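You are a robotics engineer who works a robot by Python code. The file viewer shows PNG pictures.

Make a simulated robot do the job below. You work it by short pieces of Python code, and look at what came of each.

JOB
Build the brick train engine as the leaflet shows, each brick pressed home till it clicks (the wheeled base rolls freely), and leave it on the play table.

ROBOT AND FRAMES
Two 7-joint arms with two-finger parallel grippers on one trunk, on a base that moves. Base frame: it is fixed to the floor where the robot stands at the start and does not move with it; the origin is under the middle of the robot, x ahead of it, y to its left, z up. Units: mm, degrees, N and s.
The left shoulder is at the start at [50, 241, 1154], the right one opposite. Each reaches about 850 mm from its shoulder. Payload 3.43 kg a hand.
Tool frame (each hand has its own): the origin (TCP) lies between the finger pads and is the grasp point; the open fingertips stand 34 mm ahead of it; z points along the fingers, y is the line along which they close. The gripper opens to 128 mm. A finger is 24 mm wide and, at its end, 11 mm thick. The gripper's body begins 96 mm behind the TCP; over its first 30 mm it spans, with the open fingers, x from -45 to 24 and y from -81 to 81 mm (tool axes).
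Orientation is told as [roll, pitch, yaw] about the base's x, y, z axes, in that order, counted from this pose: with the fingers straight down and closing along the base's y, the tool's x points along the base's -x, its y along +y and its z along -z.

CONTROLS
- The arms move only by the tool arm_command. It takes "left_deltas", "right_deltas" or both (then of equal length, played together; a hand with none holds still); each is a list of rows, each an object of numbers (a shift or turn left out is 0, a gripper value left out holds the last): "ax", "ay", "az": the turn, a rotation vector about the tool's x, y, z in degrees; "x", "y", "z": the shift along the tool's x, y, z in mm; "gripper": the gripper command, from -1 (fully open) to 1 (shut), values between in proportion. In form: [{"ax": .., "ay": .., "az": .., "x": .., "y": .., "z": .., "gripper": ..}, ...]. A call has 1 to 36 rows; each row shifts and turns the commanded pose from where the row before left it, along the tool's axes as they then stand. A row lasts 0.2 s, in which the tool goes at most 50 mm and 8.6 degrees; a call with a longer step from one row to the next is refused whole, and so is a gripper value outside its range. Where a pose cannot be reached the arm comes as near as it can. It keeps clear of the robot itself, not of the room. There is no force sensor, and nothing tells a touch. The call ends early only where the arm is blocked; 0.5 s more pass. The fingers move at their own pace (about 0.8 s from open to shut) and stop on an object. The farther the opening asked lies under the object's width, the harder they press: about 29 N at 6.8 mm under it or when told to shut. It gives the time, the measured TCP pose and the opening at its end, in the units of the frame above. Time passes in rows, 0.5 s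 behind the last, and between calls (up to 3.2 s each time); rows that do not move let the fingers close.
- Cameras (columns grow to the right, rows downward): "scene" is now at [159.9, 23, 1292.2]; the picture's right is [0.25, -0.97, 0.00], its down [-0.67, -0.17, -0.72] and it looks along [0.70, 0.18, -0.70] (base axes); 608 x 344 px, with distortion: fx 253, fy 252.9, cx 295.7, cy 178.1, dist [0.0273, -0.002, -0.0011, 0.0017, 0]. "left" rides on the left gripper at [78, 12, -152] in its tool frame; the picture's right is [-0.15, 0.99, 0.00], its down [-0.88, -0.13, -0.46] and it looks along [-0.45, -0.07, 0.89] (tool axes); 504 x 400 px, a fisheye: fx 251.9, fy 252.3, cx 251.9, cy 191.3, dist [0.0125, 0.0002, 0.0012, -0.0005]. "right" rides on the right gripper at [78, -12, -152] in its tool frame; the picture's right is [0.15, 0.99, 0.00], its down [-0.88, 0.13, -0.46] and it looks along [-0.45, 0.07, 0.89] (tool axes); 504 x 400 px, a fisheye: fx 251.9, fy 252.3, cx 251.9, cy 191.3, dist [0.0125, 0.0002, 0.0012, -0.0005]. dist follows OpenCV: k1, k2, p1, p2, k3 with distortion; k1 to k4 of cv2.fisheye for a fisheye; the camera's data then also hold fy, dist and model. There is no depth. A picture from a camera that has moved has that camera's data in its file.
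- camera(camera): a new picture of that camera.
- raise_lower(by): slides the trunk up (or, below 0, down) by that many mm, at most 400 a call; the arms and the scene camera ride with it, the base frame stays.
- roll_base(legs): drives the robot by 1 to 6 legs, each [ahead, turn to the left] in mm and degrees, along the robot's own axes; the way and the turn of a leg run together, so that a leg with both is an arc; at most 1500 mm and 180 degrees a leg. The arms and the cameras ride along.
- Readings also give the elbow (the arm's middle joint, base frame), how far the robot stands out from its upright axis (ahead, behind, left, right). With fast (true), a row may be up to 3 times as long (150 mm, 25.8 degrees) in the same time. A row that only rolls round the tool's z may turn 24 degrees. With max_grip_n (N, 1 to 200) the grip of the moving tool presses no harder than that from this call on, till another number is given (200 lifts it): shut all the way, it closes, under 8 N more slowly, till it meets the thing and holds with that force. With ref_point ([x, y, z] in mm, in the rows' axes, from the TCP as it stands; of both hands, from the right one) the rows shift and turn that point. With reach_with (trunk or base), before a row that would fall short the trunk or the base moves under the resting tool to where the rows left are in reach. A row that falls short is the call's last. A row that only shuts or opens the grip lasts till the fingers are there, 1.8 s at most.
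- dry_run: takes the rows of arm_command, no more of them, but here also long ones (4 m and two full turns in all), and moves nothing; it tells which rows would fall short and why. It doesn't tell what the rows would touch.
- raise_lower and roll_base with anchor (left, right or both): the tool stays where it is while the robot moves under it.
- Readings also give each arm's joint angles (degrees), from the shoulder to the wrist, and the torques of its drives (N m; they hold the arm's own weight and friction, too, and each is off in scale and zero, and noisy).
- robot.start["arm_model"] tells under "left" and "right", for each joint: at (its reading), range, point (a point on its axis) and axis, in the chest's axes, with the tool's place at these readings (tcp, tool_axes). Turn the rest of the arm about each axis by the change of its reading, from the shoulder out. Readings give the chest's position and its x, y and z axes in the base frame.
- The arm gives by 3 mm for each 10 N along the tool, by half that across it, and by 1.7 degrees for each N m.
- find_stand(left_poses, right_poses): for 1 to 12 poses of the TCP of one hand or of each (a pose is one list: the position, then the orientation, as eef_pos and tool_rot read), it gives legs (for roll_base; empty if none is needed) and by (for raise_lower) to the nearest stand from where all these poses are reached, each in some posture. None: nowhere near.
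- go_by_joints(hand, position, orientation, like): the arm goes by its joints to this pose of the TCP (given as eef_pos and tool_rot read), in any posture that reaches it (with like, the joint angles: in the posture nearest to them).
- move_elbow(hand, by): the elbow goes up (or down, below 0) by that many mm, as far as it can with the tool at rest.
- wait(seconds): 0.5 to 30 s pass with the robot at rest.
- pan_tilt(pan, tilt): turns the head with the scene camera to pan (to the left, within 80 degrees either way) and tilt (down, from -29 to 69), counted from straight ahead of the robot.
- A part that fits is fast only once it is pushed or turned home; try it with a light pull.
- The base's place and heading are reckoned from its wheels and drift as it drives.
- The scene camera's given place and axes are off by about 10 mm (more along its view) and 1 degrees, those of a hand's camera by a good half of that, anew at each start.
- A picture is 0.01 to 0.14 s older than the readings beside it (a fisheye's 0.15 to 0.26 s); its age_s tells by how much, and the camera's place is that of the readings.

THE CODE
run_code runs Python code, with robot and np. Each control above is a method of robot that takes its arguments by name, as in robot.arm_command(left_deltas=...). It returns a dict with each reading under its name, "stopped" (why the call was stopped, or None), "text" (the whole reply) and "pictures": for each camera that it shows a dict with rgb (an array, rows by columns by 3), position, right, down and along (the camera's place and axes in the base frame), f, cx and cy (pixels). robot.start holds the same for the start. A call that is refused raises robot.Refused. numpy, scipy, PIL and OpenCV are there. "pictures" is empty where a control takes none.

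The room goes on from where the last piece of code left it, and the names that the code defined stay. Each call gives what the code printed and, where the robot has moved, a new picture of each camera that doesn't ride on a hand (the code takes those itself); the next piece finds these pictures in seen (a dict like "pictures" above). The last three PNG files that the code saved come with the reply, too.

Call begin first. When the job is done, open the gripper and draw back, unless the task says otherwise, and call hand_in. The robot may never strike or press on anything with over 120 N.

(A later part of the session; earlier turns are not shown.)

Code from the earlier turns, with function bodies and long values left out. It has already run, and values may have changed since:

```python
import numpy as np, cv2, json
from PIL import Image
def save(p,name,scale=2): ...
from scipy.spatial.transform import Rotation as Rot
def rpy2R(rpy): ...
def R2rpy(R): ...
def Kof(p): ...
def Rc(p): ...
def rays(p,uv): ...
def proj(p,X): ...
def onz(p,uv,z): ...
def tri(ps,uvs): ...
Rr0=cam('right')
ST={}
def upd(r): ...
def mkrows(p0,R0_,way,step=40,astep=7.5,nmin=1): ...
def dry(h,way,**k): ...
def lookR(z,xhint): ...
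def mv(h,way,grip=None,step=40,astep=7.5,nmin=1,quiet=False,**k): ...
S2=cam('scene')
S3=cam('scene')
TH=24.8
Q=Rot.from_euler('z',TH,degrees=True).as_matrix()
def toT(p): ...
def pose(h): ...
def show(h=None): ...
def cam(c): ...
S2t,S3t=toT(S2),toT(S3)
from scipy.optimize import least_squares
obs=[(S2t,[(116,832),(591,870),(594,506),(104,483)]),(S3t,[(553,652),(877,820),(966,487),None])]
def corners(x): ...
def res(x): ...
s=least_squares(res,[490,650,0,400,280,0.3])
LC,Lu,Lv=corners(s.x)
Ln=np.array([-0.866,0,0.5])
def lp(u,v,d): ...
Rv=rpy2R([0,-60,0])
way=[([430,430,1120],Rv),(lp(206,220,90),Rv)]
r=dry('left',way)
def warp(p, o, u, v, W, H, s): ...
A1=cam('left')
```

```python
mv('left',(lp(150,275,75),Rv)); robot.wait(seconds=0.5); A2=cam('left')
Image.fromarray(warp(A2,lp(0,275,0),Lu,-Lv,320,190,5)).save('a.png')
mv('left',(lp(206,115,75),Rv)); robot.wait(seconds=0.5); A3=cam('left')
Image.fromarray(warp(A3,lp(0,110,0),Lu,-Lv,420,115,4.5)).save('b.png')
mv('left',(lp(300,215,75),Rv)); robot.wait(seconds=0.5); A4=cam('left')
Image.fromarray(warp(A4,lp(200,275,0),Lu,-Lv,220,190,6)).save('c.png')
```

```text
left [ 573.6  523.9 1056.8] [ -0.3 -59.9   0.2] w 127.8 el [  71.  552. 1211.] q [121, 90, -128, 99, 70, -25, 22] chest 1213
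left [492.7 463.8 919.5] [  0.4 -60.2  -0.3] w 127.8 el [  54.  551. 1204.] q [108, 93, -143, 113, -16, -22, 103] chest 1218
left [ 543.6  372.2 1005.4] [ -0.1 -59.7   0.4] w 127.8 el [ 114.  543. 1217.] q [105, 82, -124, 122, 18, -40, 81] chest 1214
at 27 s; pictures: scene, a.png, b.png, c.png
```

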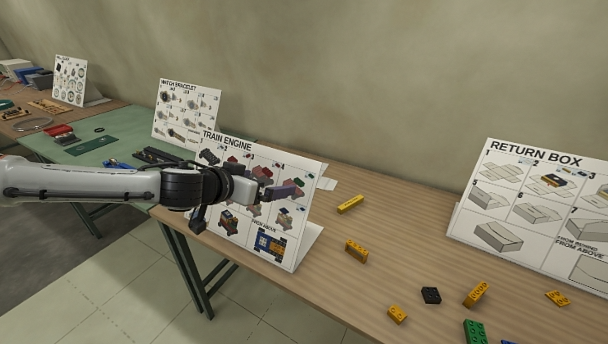

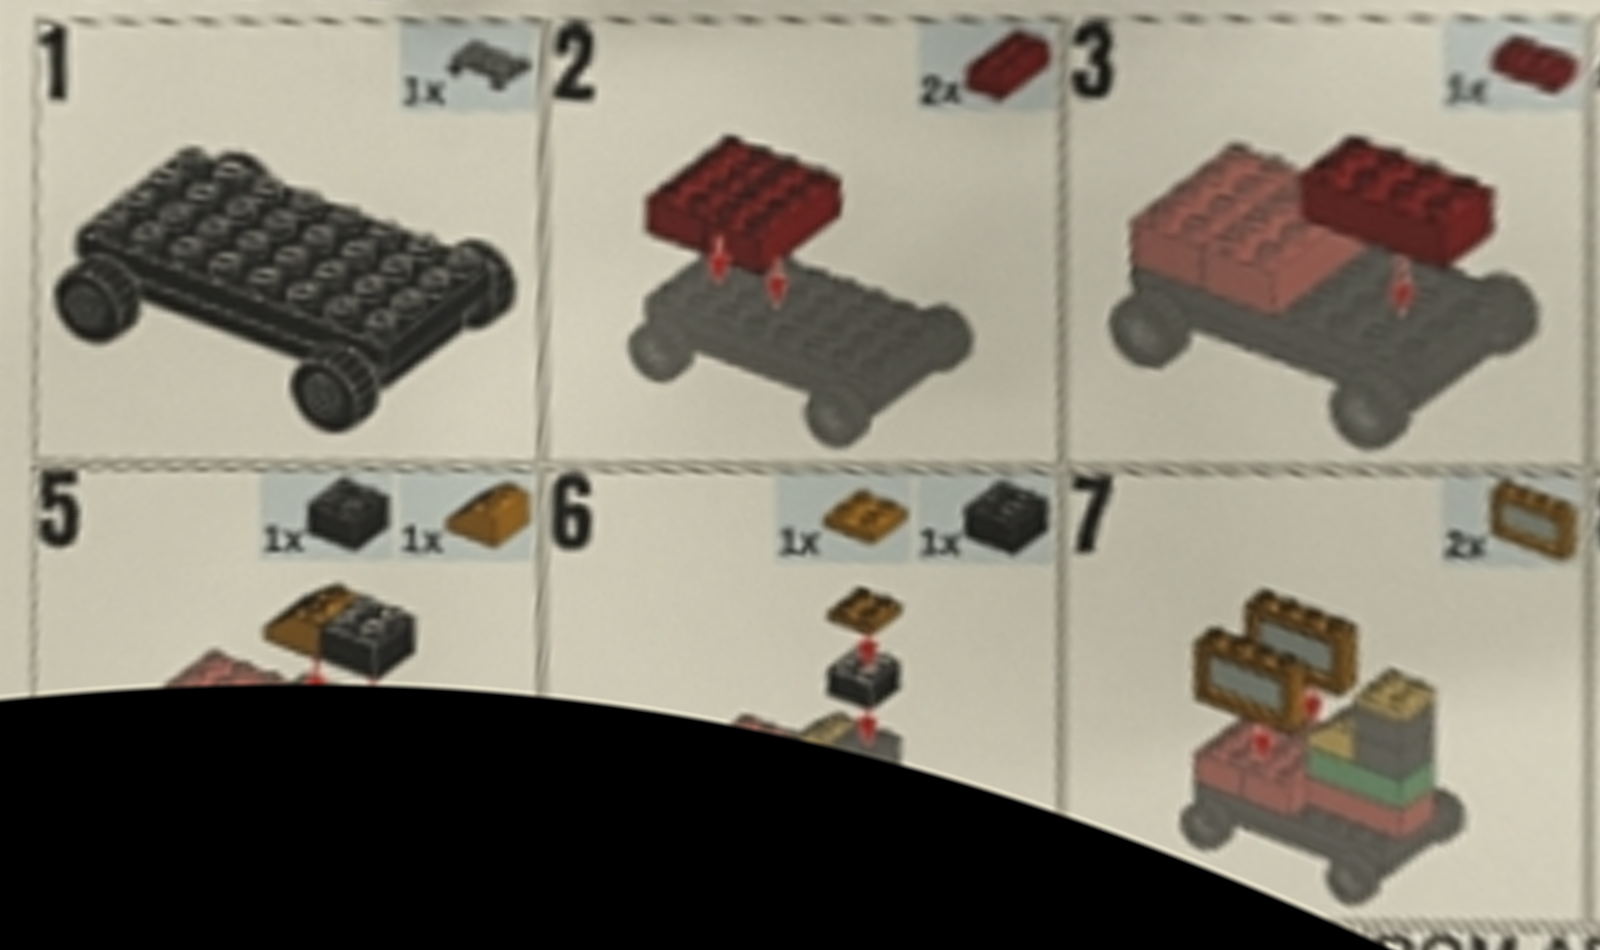

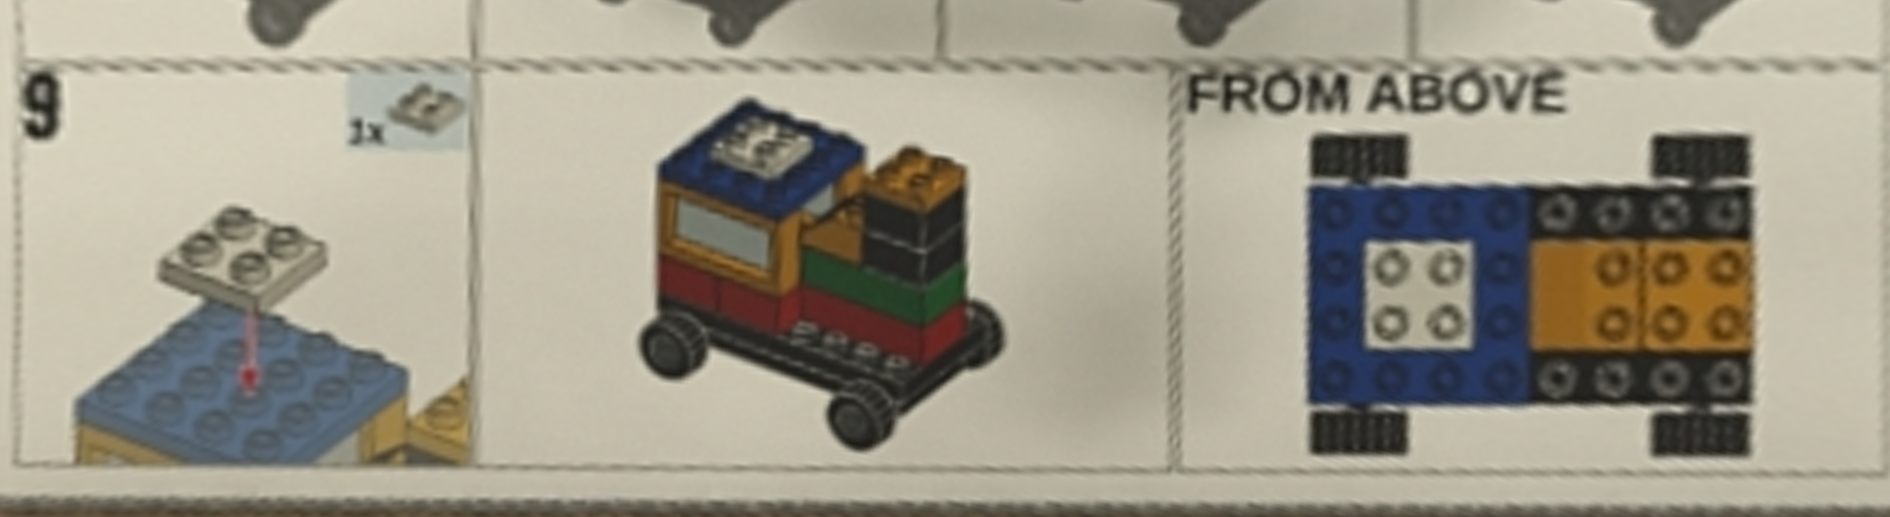

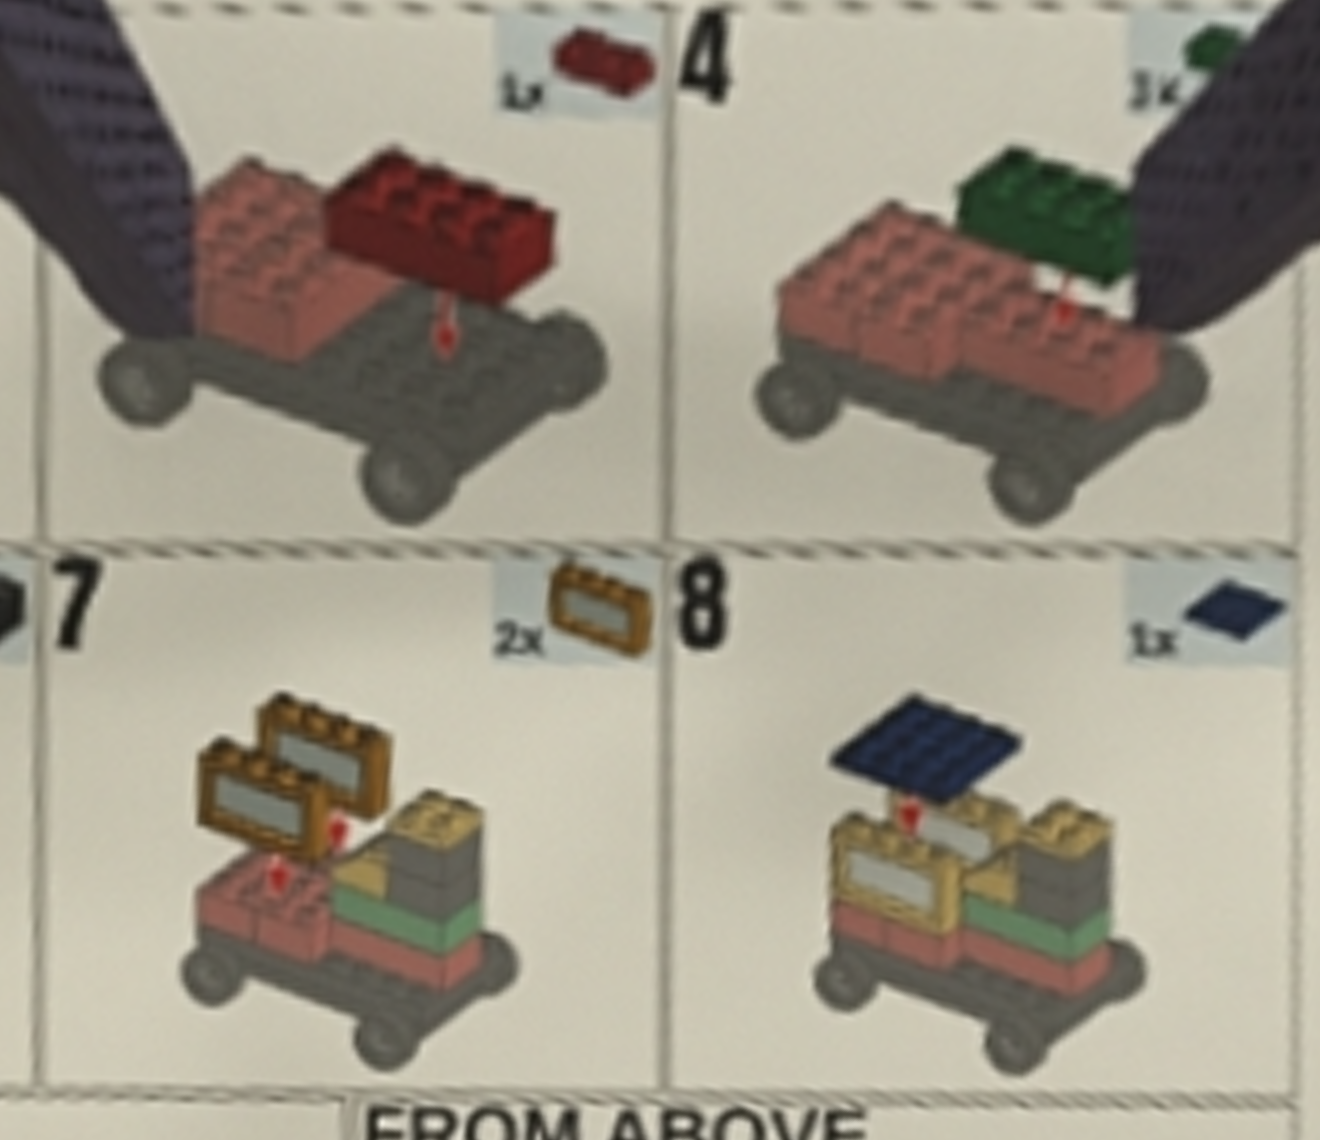

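```python
mv('left',[([440,372,1090],Rv),([400,220,1120],rpy2R([0,0,0]))])
upd(robot.pan_tilt(pan=-22,tilt=45)); S4=cam('scene'); save(S4,'a.png',3)
upd(robot.pan_tilt(pan=0,tilt=69)); S5=cam('scene'); save(S5,'b.png',2)
C=cam('right'); save(C,'c.png')
print(onz(toT(Rr0),[(620/2,70/2),(770/2,110/2)],60))
names=dict(win1=(772,735),slope=(904,860),blk1=(976,775),win2=(1069,735),green=(1085,835),blue=(1186,848),oplate=(1218,683),base=(1440,755),red1=(1374,875),blk2=(1565,900),red2=(1634,803),red3=(1474,648),white=(1569,656))
rough={}
for k,v in names.items():
    rough[k]=onz(S2t,[np.array(v)/3-1/3],795)[0]; print(k,rough[k].round())
```

```text
left [ 399.   219.7 1119. ] [ 0.3  0.2 -0.2] w 127.8 el [ 238.  470. 1311.] q [119, 51, -98, 111, 112, -97, 60] chest 1211
[[ 65.7141917  -77.46588946  60.        ]
 [219.10866804 278.85607613  60.        ]]
win1 [637. 135. 795.]
slope [520.  -0. 795.]
blk1 [609. -59. 795.]
win2 [ 663. -147.  795.]
green [ 557. -149.  795.]
blue [ 553. -230.  795.]
oplate [ 746. -305.  795.]
base [ 673. -482.  795.]
red1 [ 544. -372.  795.]
blk2 [ 539. -506.  795.]
red2 [ 637. -618.  795.]
red3 [ 826. -587.  795.]
white [ 822. -677.  795.]
at 33 s; pictures: scene, a.png, b.png, c.png
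```

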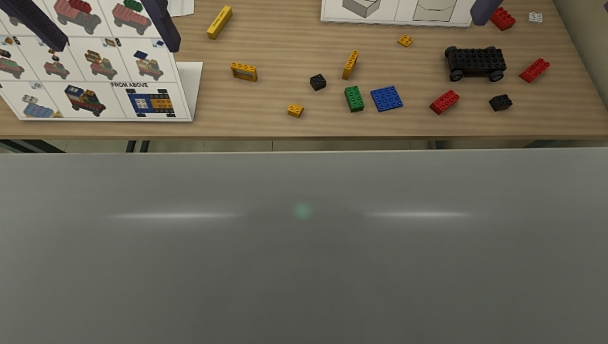

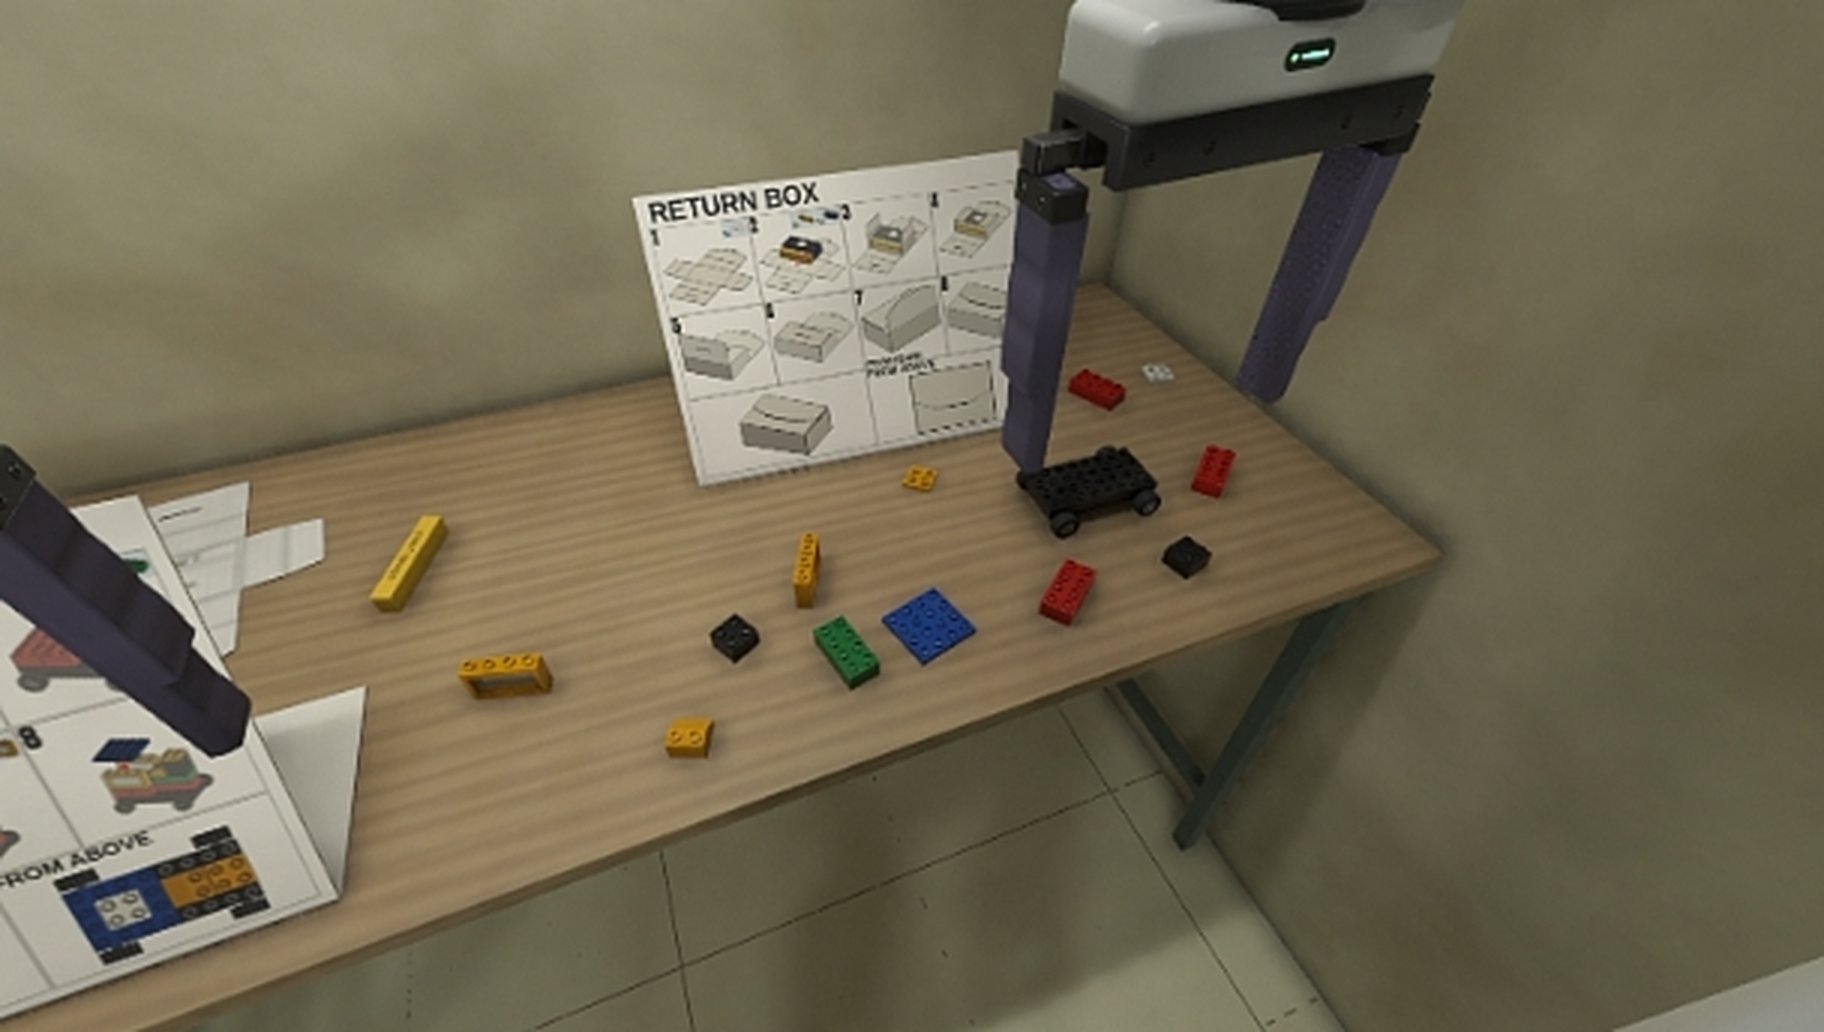

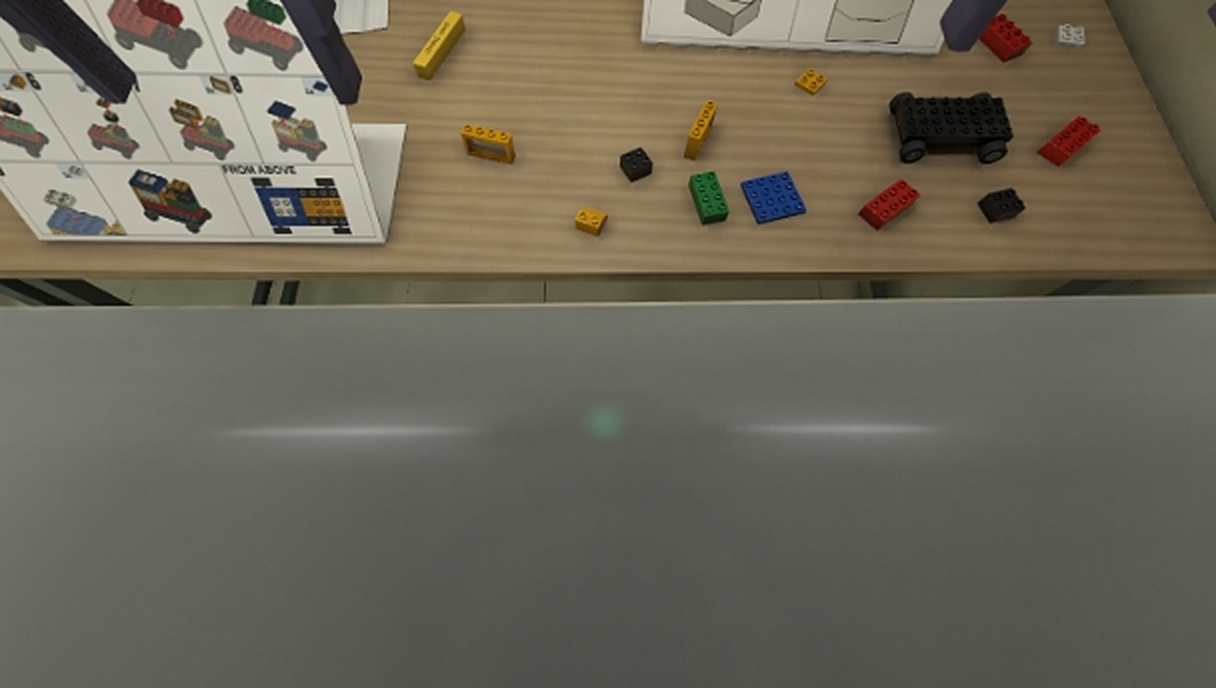

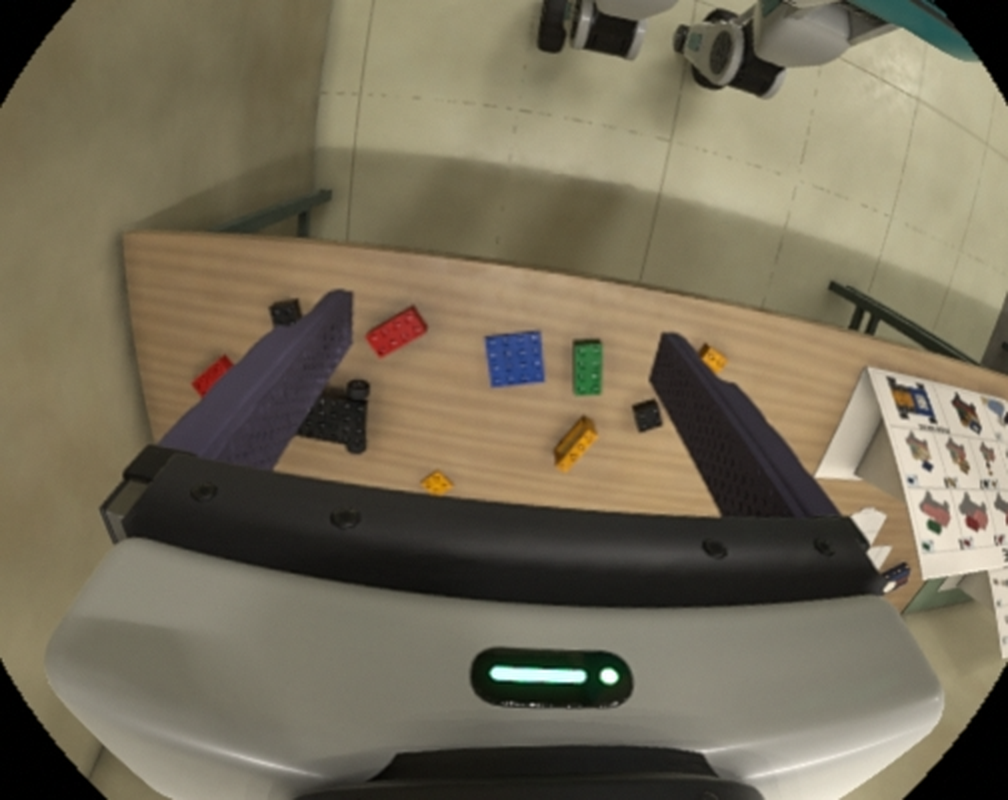

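```python
print(onz(S4,np.array([(1440,552),(1108,283),(300,980),(699,487)])/3,782).round())
print(onz(S5,np.array([(643,43),(938,55),(384,243),(406,125),(600,272)])/2,782).round())
def toB(p,R): return list(map(float,Q@np.array(p,float)))+list(map(float,R2rpy(Q@R)))
ps=[toB([*rough[k][:2],815],rpy2R([0,0,0])) for k in ['white','red3','red2','base','blk2','oplate','blue','slope']]
print(robot.find_stand(right_poses=ps)['text'])
mv('right',([420,-265,1080],rpy2R([0,50,0])))
robot.wait(seconds=0.5);C=cam('right'); save(C,'c.png')
```

```text
[[ 445. -756.  782.]
 [1063. -774.  782.]
 [ 441.  266.  782.]
 [ 828.  -80.  782.]]
[[ 830.  -77.  782.]
 [ 797. -495.  782.]
 [ 488.  255.  782.]
 [ 676.  251.  782.]
 [ 447.  -11.  782.]]
legs: [[0.0, -45.0], [318.2, 0.0], [0.0, 75.0]]
by: 0.0
right [ 412.7 -264.7 1093.8] [ 0.3 39.9 -0.1] w 128.2 el [ 300. -398. 1315.] q [-65, 147, 58, 71, -44, 115, -147] chest 1212
at 35 s; pictures: scene, c.png
```

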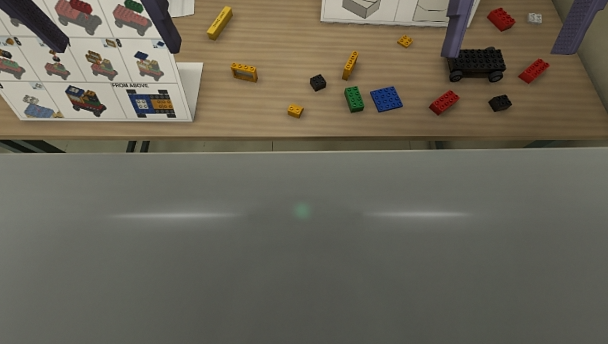

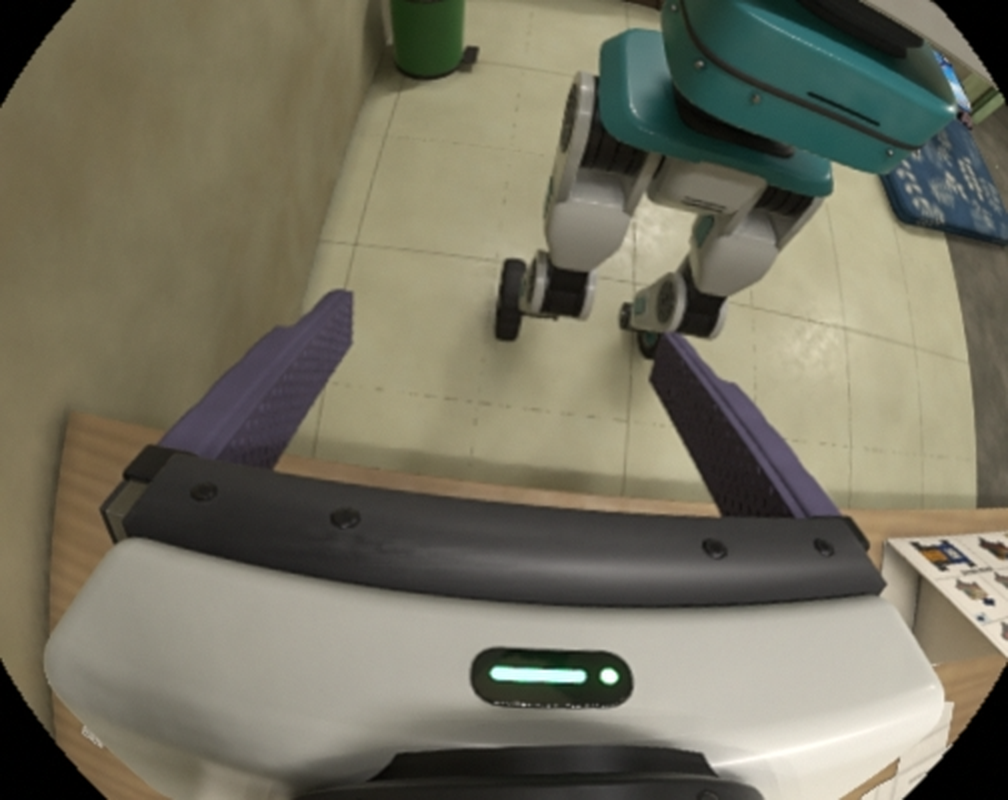

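```python
C1=C
mv('right',([400,-120,1000],rpy2R([0,35,0])))
robot.wait(seconds=0.5);C2=cam('right'); save(C2,'c.png')
```

```text
right [ 409.3 -253.9 1086.3] [ 0.2 39.4  0. ] w 128.2 el [ 301. -398. 1312.] q [-66, 147, 59, 73, -44, 113, -145] chest 1214
at 36 s; pictures: scene, c.png
```

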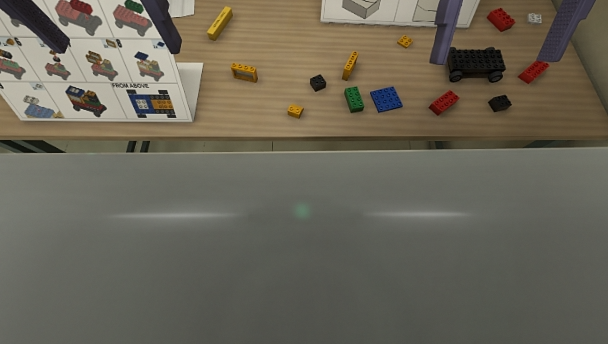

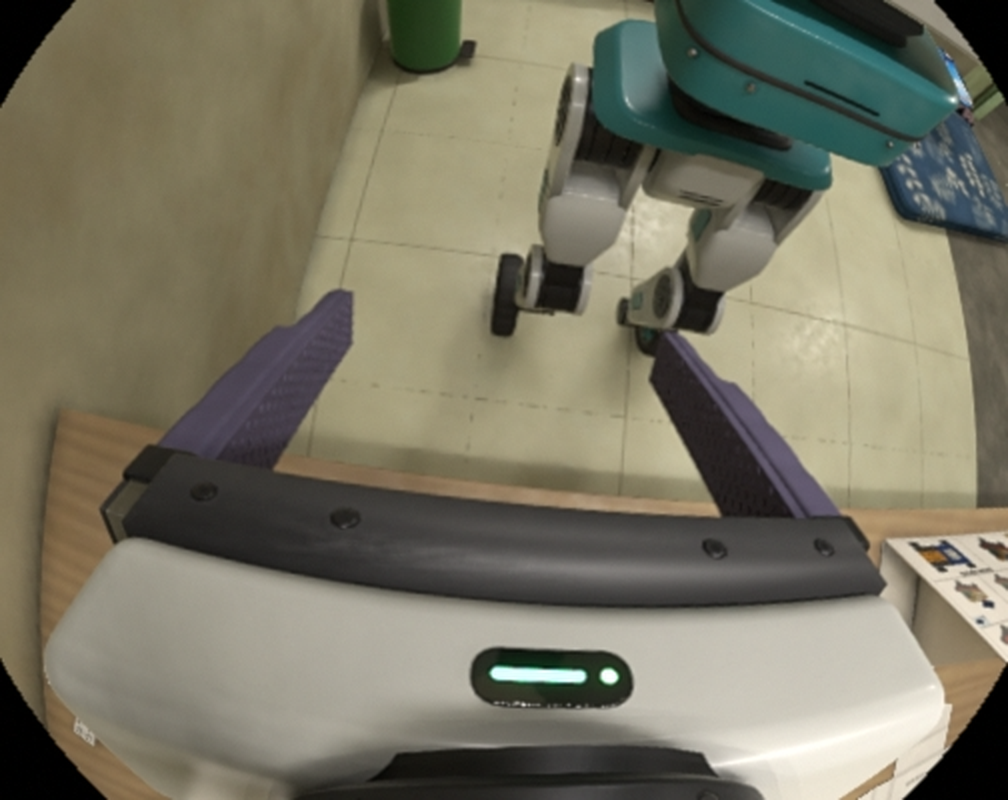

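```python
print(r['text'][:0]); 
AM=robot.start['arm_model']
def fk(h,q):
    m=AM[h]; R=np.eye(3); t=np.zeros(3); pts=[]; axs=[]
    for i in range(7):
        a=np.array(m['axis'][i],float); a/=np.linalg.norm(a); p=np.array(m['point'][i],float)
        pts.append(R@p+t); axs.append(R@a)
        Ri=Rot.from_rotvec(a*np.radians(q[i]-m['at'][i])).as_matrix()
        t=t+R@(p-Ri@p); R=R@Ri
    return R@np.array(m['tcp'])+t, R@np.array(m['tool_axes']).T, np.array(pts), np.array(axs)
def chest():
    return Q.T@np.array(ST['chest position']), Q.T@np.array(ST['chest axes']).T
def ik(h,p,R,q0,w=0.02):
    lo,hi=np.array(AM[h]['range']).T
    def f(q):
        a,B,_,_=fk(h,q); return np.r_[a-p,np.degrees(Rot.from_matrix(B@R.T).as_rotvec())*3,w*(q-q0)]
    s=least_squares(f,np.clip(q0,lo+1,hi-1),bounds=(lo,hi)); return s.x,np.linalg.norm(s.fun[:6])
c,Rch=chest(); print(c,Rch.round(2))
for h in('left','right'):
    a,B,pts,_=fk(h,ST[h+'_joint angles']); print(Rch@a+c,pose(h)[0])
rng=np.random.default_rng(0)
lo,hi=np.array(AM['right']['range']).T
for yaw in(0,):
  out=[]
  for i in range(40):
    q,e=ik('right',np.array([440,-260,-300.]),rpy2R([0,0,yaw]),rng.uniform(lo,hi),w=0.001)
    if e<1: out.append((np.minimum(q-lo,hi-q).min(),q,fk('right',q)[2][3]))
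  for m,q,el in sorted(out,key=lambda t:-t[0]): print(round(m),q.round(),el.round())
```

```text
[   0.     0.  1214.5] [[ 1.  0. -0.]
 [-0.  1. -0.]
 [ 0.  0.  1.]]
[ 399.09357426  220.86032294 1119.39878608] [ 399.22038896  219.81838194 1118.8       ]
[ 410.37833524 -253.71644693 1086.71288258] [ 409.34463004 -253.91735636 1086.3       ]
35 [ 88.  55. -99. 107.  86. -80.  53.] [ 245. -483.  -11.]
30 [ 79.  55. -87. 107.  82. -85.  52.] [ 241. -483.  -38.]
29 [ 103.   52. -118.  107.  -87.   70. -127.] [ 253. -473.   37.]
23 [  68.   54.  -74.  107. -103.   92. -129.] [ 236. -481.  -69.]
22 [  66.   54.  -71.  107. -104.   93. -129.] [ 235. -479.  -76.]
18 [ 60.  52. -64. 107.  73. -97.  50.] [ 232. -475.  -94.]
6 [  45.   44.  -42.  107.   63. -109.   45.] [ 223. -448. -154.]
2 [  41.   41.  -36.  107. -122.  113. -138.] [ 221. -434. -173.]
1 [  40.   40.  -35.  107.   58. -114.   41.] [ 220. -431. -177.]
0 [  39.   39.  -33.  107.   57. -115.   41.] [ 220. -428. -181.]
0 [ -54.  147.   26.  107.  -65.   45. -135.] [ 274. -403.  142.]
0 [  39.   39.  -33.  107.   57. -115.   41.] [ 220. -428. -181.]
0 [  39.   39.  -33.  107.   57. -115.   41.] [ 220. -428. -181.]
at 36 s; pictures: none, as the robot has not moved
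```

```python
def gj(h,p,R,like=None):
    b=toB(p,R); kw=dict(hand=h,position=b[:3],orientation=b[3:])
    if like is not None: kw['like']=[float(x) for x in like]
    r=upd(robot.go_by_joints(**kw)); 
    if r['stopped']: print('STOPPED',r['stopped'])
    show(h); return r
q,e=ik('right',np.array([420,-230,-130.]),rpy2R([0,0,0]),np.array([115,55,-105,107,105,-90,55.])); print(q.round(),e)
try:
    r=gj('right',[420,-230,1085],rpy2R([0,0,0]),q); print(r['text'])
except robot.Refused as ex: print(ex)
```

```text
[ 117.   51. -103.  109.  108.  -92.   57.] 0.0007139403342637454
right [ 420.1 -229.9 1084.9] [-0.1  0.   0.2] w 128.2 el [ 240. -470. 1290.] q [114, 51, -99, 109, 107, -94, 57] chest 1213
time: 42.9
left_eef_pos: [270.5, 367.1, 1119.0]
left_tool_rot: [0.1, 0.0, 24.7]
left_width: 127.8
left_joint angles: [119.3, 51.0, -98.7, 111.2, 112.1, -96.8, 60.1]
left_joint torques: [10.16, -2.36, 4.5, -2.24, -0.09, 0.09, 0.09]
left_elbow: [15.8, 523.4, 1313.7]
right_eef_pos: [477.8, -32.5, 1084.9]
right_tool_rot: [-0.1, 0.0, 25.0]
right_width: 128.2
right_joint angles: [113.5, 51.2, -98.9, 109.2, 106.9, -94.3, 57.2]
right_joint torques: [9.44, -2.44, 6.11, -1.97, -0.12, 0.07, -0.03]
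right_elbow: [414.9, -325.8, 1290.5]
trunk travel left (down, up): [-385.0, 16.0]
robot x, y, heading: [0.0, -2.0, 24.9]
stands out: [467.0, 280.0, 534.0, 535.0]
chest position: [-0.2, -1.5, 1213.0]
chest axes: [[0.9084, 0.4181, -0.0001], [-0.4181, 0.9084, 0.0], [0.0, 0.0, 1.0]]
head pan, tilt: [0.0, 68.8]
at 43 s; pictures: scene
```

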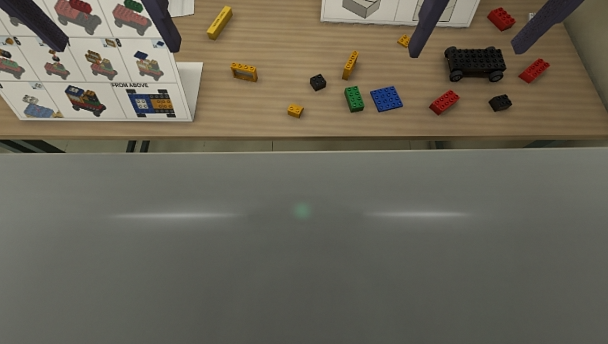

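```python
def mv(h,way,grip=None,step=40,astep=7.5,nmin=1,quiet=False,**k):
    if isinstance(way,tuple): way=[way]
    p,R=pose(h); rows=mkrows(p,R,way,step,astep,nmin)
    if grip is not None: rows[0]['gripper']=grip
    for i in range(0,len(rows),36):
        r=upd(robot.arm_command(**{h+'_deltas':rows[i:i+36]},**k))
        if r['stopped']: print('STOPPED',r['stopped']); break
    p1,R1=pose(h); e=np.linalg.norm(p1-np.array(way[-1][0]))
    if e>6: print('OFF by',e.round(1),[l for l in r['text'].split('\n') if 'short' in l or 'block' in l])
    if not quiet: show(h)
    return r
mv('right',([450,-230,930],rpy2R([0,25,0])))
robot.wait(seconds=0.5);C2=cam('right'); save(C2,'c.png')
```

```text
right [ 448.6 -231.1  931.8] [ 0.1 25.1  0. ] w 128.2 el [ 317. -404. 1221.] q [93, 35, -108, 77, 112, -95, 39] chest 1214
at 45 s; pictures: scene, c.png
```

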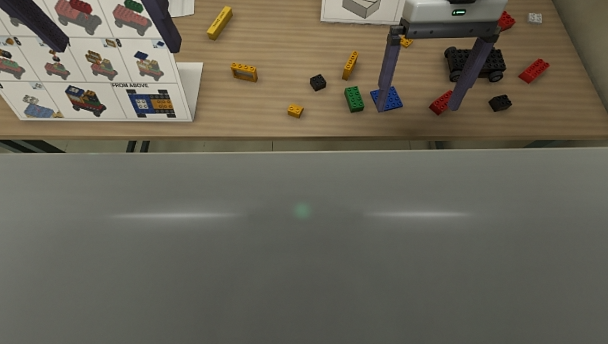

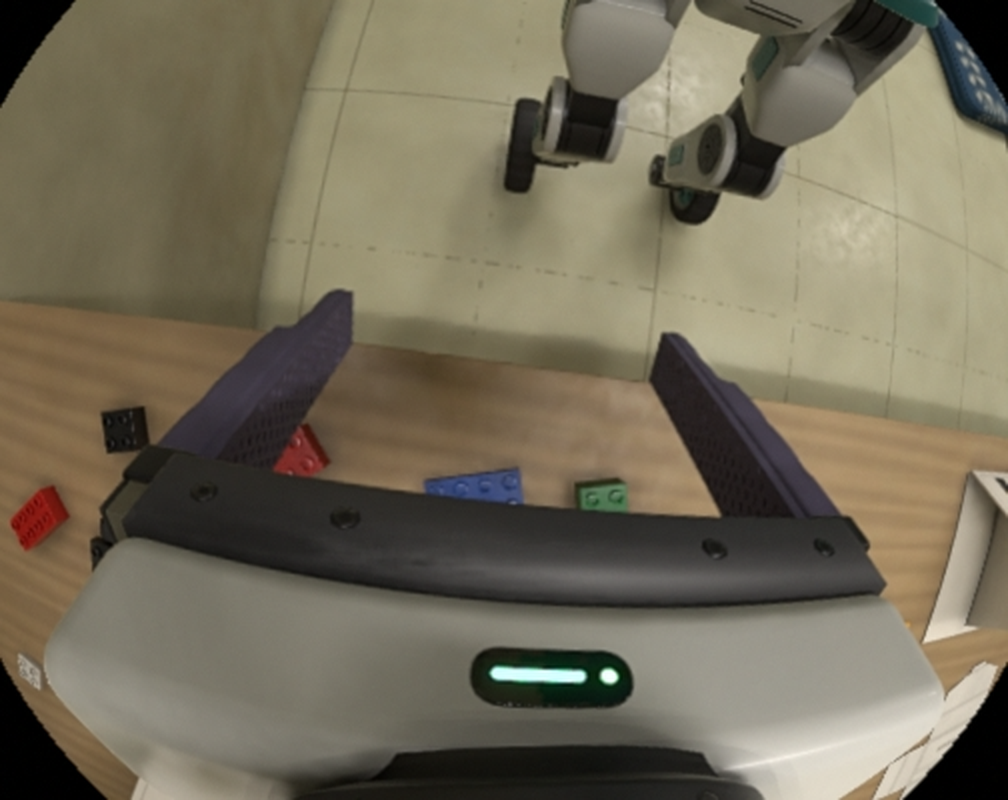

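```python
def sym(p,a,b):
    s=least_squares(lambda x:np.r_[proj(p,[x[0],-x[1],x[2]])[0]-np.array(a)/2,proj(p,[x[0],x[1],x[2]])[0]-np.array(b)/2],[150,120,800]); return s.x.round(),s.fun.round(1)
print('belly screws',sym(C1,(699,64),(893,152)))
print('belly low edge',sym(C1,(700,105),(885,170)))
print('pelvis',sym(C1,(630,140),(822,190)))
print('knee',sym(C1,(565,315),(708,335)),tri([C1,C2],[(570/2,315/2),(590/2,157/2)]))
print('plate',tri([C1,C2],[(704/2,203/2),(770/2,14/2)]))
```

```text
belly screws (array([ 87., 119., 984.]), array([-0.6,  1.9,  1.1, -2.2]))
belly low edge (array([111., 111., 964.]), array([ 0.3, -1.1, -0.6,  1.3]))
pelvis (array([ 51., 134., 832.]), array([ 0.4, -1.5, -0.6,  1.7]))
knee (array([142., 132., 489.]), array([ 0.1, -0.9, -0.2,  1. ])) (array([ 83.49581234, -96.34984909, 334.54652115]), [array([-0.8,  0.1]), array([ 1. , -0.1])])
plate (array([ 28.37188491,  15.73671567, 712.0536568 ]), [array([-0.3, -0.2]), array([0.4, 0.2])])
at 45 s; pictures: none, as the robot has not moved
```

```python
mv('right',([400,-200,1110],rpy2R([0,0,0])))
mv('left',([370,170,1130],rpy2R([0,0,0])))
r=upd(robot.roll_base(legs=[[0,90],[-150,0],[0,-90],[150,0]])); print(r['stopped'],ST['robot x, y, heading'],ST['stands out']); print(chest()); show()
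upd(robot.pan_tilt(pan=-20,tilt=48)); S=cam('scene'); save(S,'a.png',3)
```

```text
right [ 400.3 -200.3 1111.1] [-0.1 -0.4 -0.2] w 128.2 el [ 247. -458. 1312.] q [117, 48, -97, 112, 111, -95, 64] chest 1214
left [ 370.7  170.4 1129.6] [ 0.  -0.2 -0.1] w 127.8 el [ 253.  447. 1330.] q [120, 45, -95, 115, 116, -95, 71] chest 1214
None [200.0, -65.8, 26.2] [445.0, 280.0, 507.0, 520.0]
(array([ 152.48057906, -146.57589505, 1214.1       ]), array([[ 9.99702389e-01, -2.55269067e-02,  5.37779156e-04],
       [ 2.55269067e-02,  9.99702389e-01, -2.81705455e-05],
       [-5.00000000e-04,  0.00000000e+00,  1.00000000e+00]]))
left [ 518.2   34.  1128.9] [-0.2 -0.1  1.4] w 127.8 el [ 393.  308. 1328.] q [121, 45, -96, 115, 116, -95, 70] chest 1214
right [ 557.6 -336.1 1109.1] [-0.1 -0.1  1.5] w 128.2 el [ 414. -599. 1308.] q [116, 48, -97, 112, 111, -95, 64] chest 1214
at 59 s; pictures: scene, a.png
```

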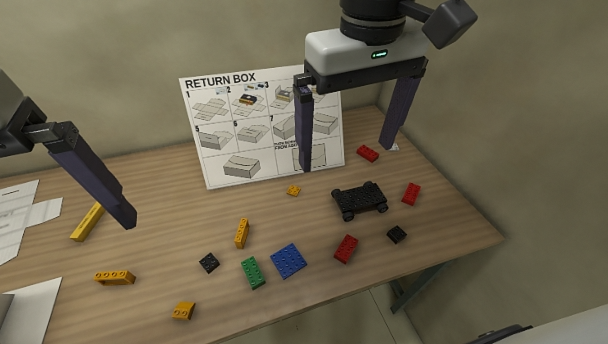

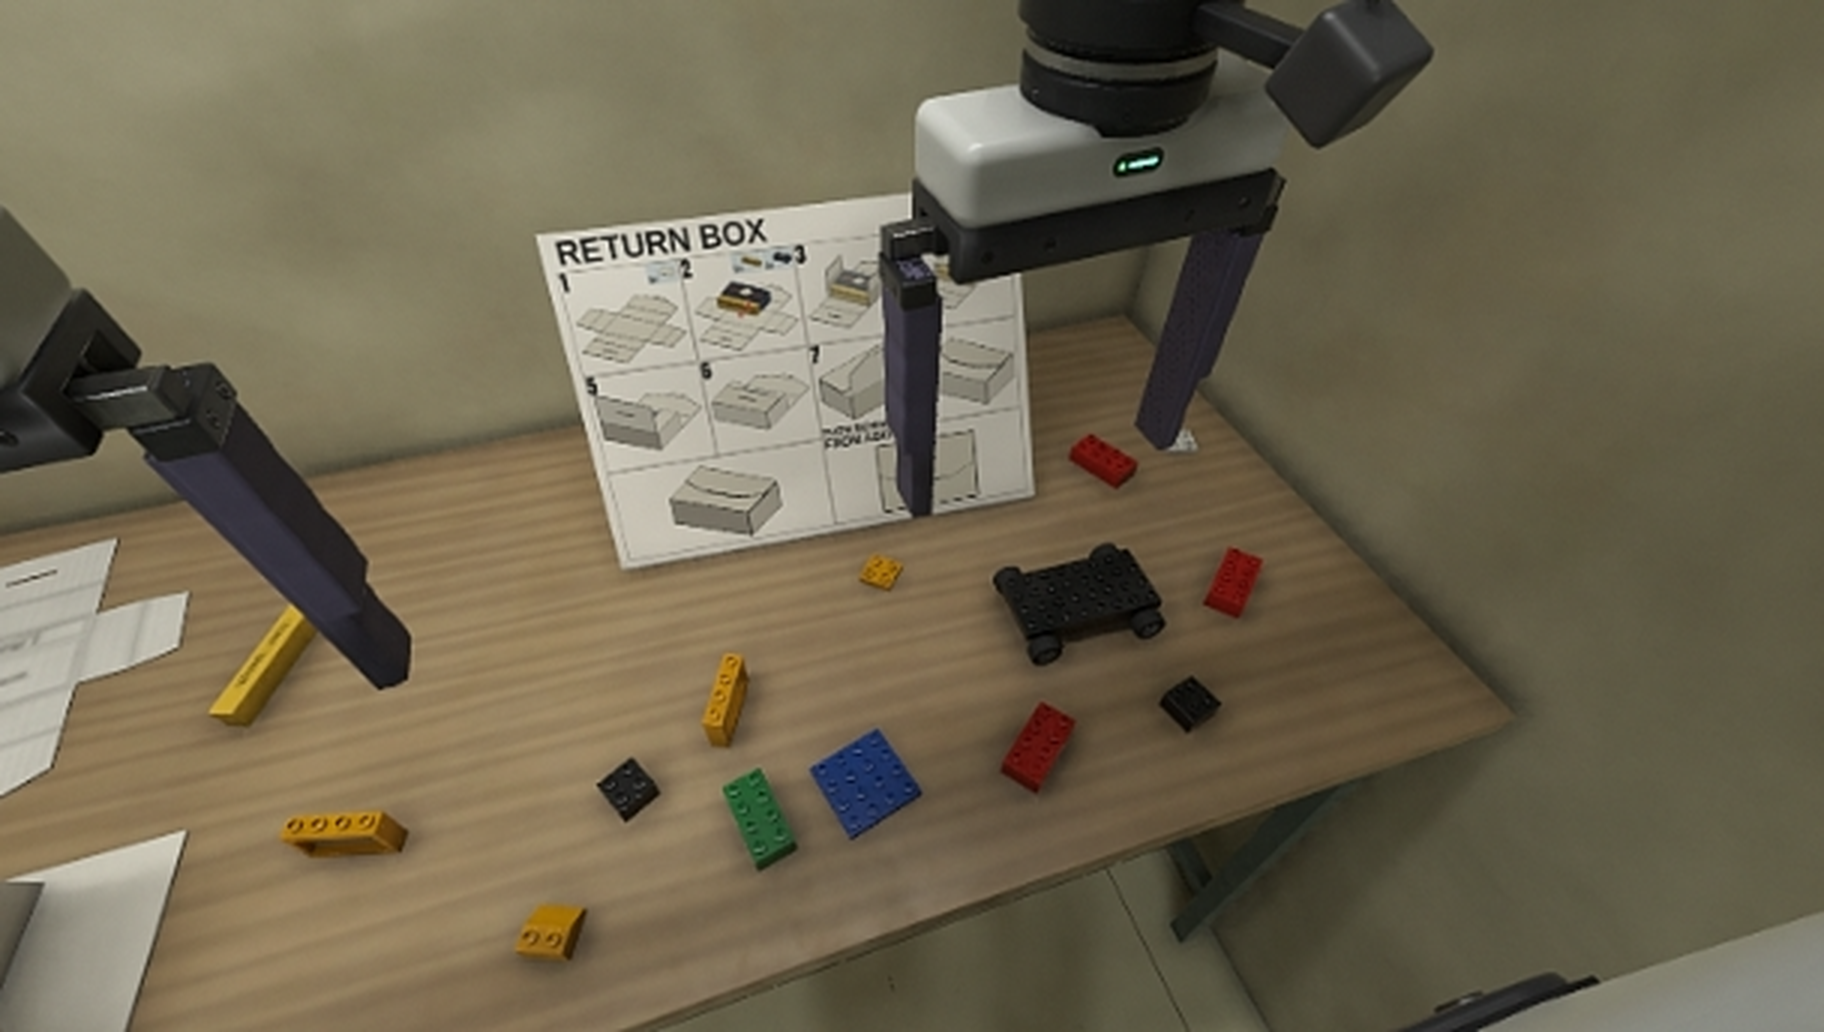

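```python
def Y(yaw,pitch=0,roll=0): return rpy2R([roll,pitch,yaw])
def snap(h,n=1):
    upd(robot.wait(seconds=0.5)); p=cam(h)
    if n>1:
        ims=[p['rgb'].astype(np.float32)]+[cam(h)['rgb'].astype(np.float32) for i in range(n-1)]
        p['rgb']=np.clip(np.mean(ims,0)+.5,0,255).astype(np.uint8)
    p['w']=ST[h+'_width']; return p
CAL=[]
mv('right',([575,-210,900],Y(0))); p=snap('right'); CAL.append(p); save(p,'a.png')
p2=cam('right'); print(np.std(p2['rgb'].astype(float)-p['rgb']), p['position'],p2['position'], p['Rt'].T@(p['position']-p['tcp']))
for pos,R in [([575,-210,865],Y(0)),([590,-230,880],Y(45)),([570,-200,880],Y(90)),([570,-230,930],Y(90,15)),([590,-230,880],Y(45,-20))]:
    mv('right',(pos,R)); p=snap('right'); CAL.append(p); print(p['Rt'].T@(p['position']-p['tcp']))
save(CAL[1],'b.png'); save(CAL[3],'c.png')
```

```text
right [ 575.4 -207.7  898.3] [ 0.1 -0.2 -0.1] w 128.2 el [ 503. -485. 1223.] q [94, 24, -109, 102, 90, -72, 80] chest 1211
1.1443877647061202 [ 497.91278696 -221.25527469 1049.7       ] [ 497.91278696 -221.25527469 1049.7       ] [  76.73403443  -12.87440268 -151.57334104]
right [ 575.1 -210.3  865.1] [-0.2  0.3 -0.2] w 128.2 el [ 503. -484. 1205.] q [90, 23, -110, 100, 86, -70, 79] chest 1211
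[  78.18607502  -12.7113329  -150.24922525]
right [ 589.4 -231.1  881.4] [-0.3  0.  45.5] w 128.2 el [ 500. -499. 1220.] q [92, 26, -110, 100, 88, -70, 30] chest 1218
[  77.0002043   -11.15563226 -151.84367095]
right [ 570.6 -199.6  880. ] [ 0.3 -0.2 90.3] w 128.2 el [ 508. -475. 1218.] q [91, 22, -110, 101, 87, -70, -9] chest 1220
[  77.36050306  -10.08840049 -150.93613464]
right [ 570.9 -229.9  930.5] [ 0.1 14.9 90.1] w 128.2 el [ 511. -448. 1252.] q [98, 17, -110, 100, 93, -86, -8] chest 1214
[  78.69032789  -11.39329626 -151.89280792]
right [ 590.9 -231.6  880.8] [ -0.2 -20.2  44.7] w 128.2 el [ 465. -565. 1195.] q [88, 40, -109, 117, 65, -57, 42] chest 1210
[  77.44700871   -9.7470767  -151.14091219]
at 70 s; pictures: scene, a.png, b.png, c.png
```

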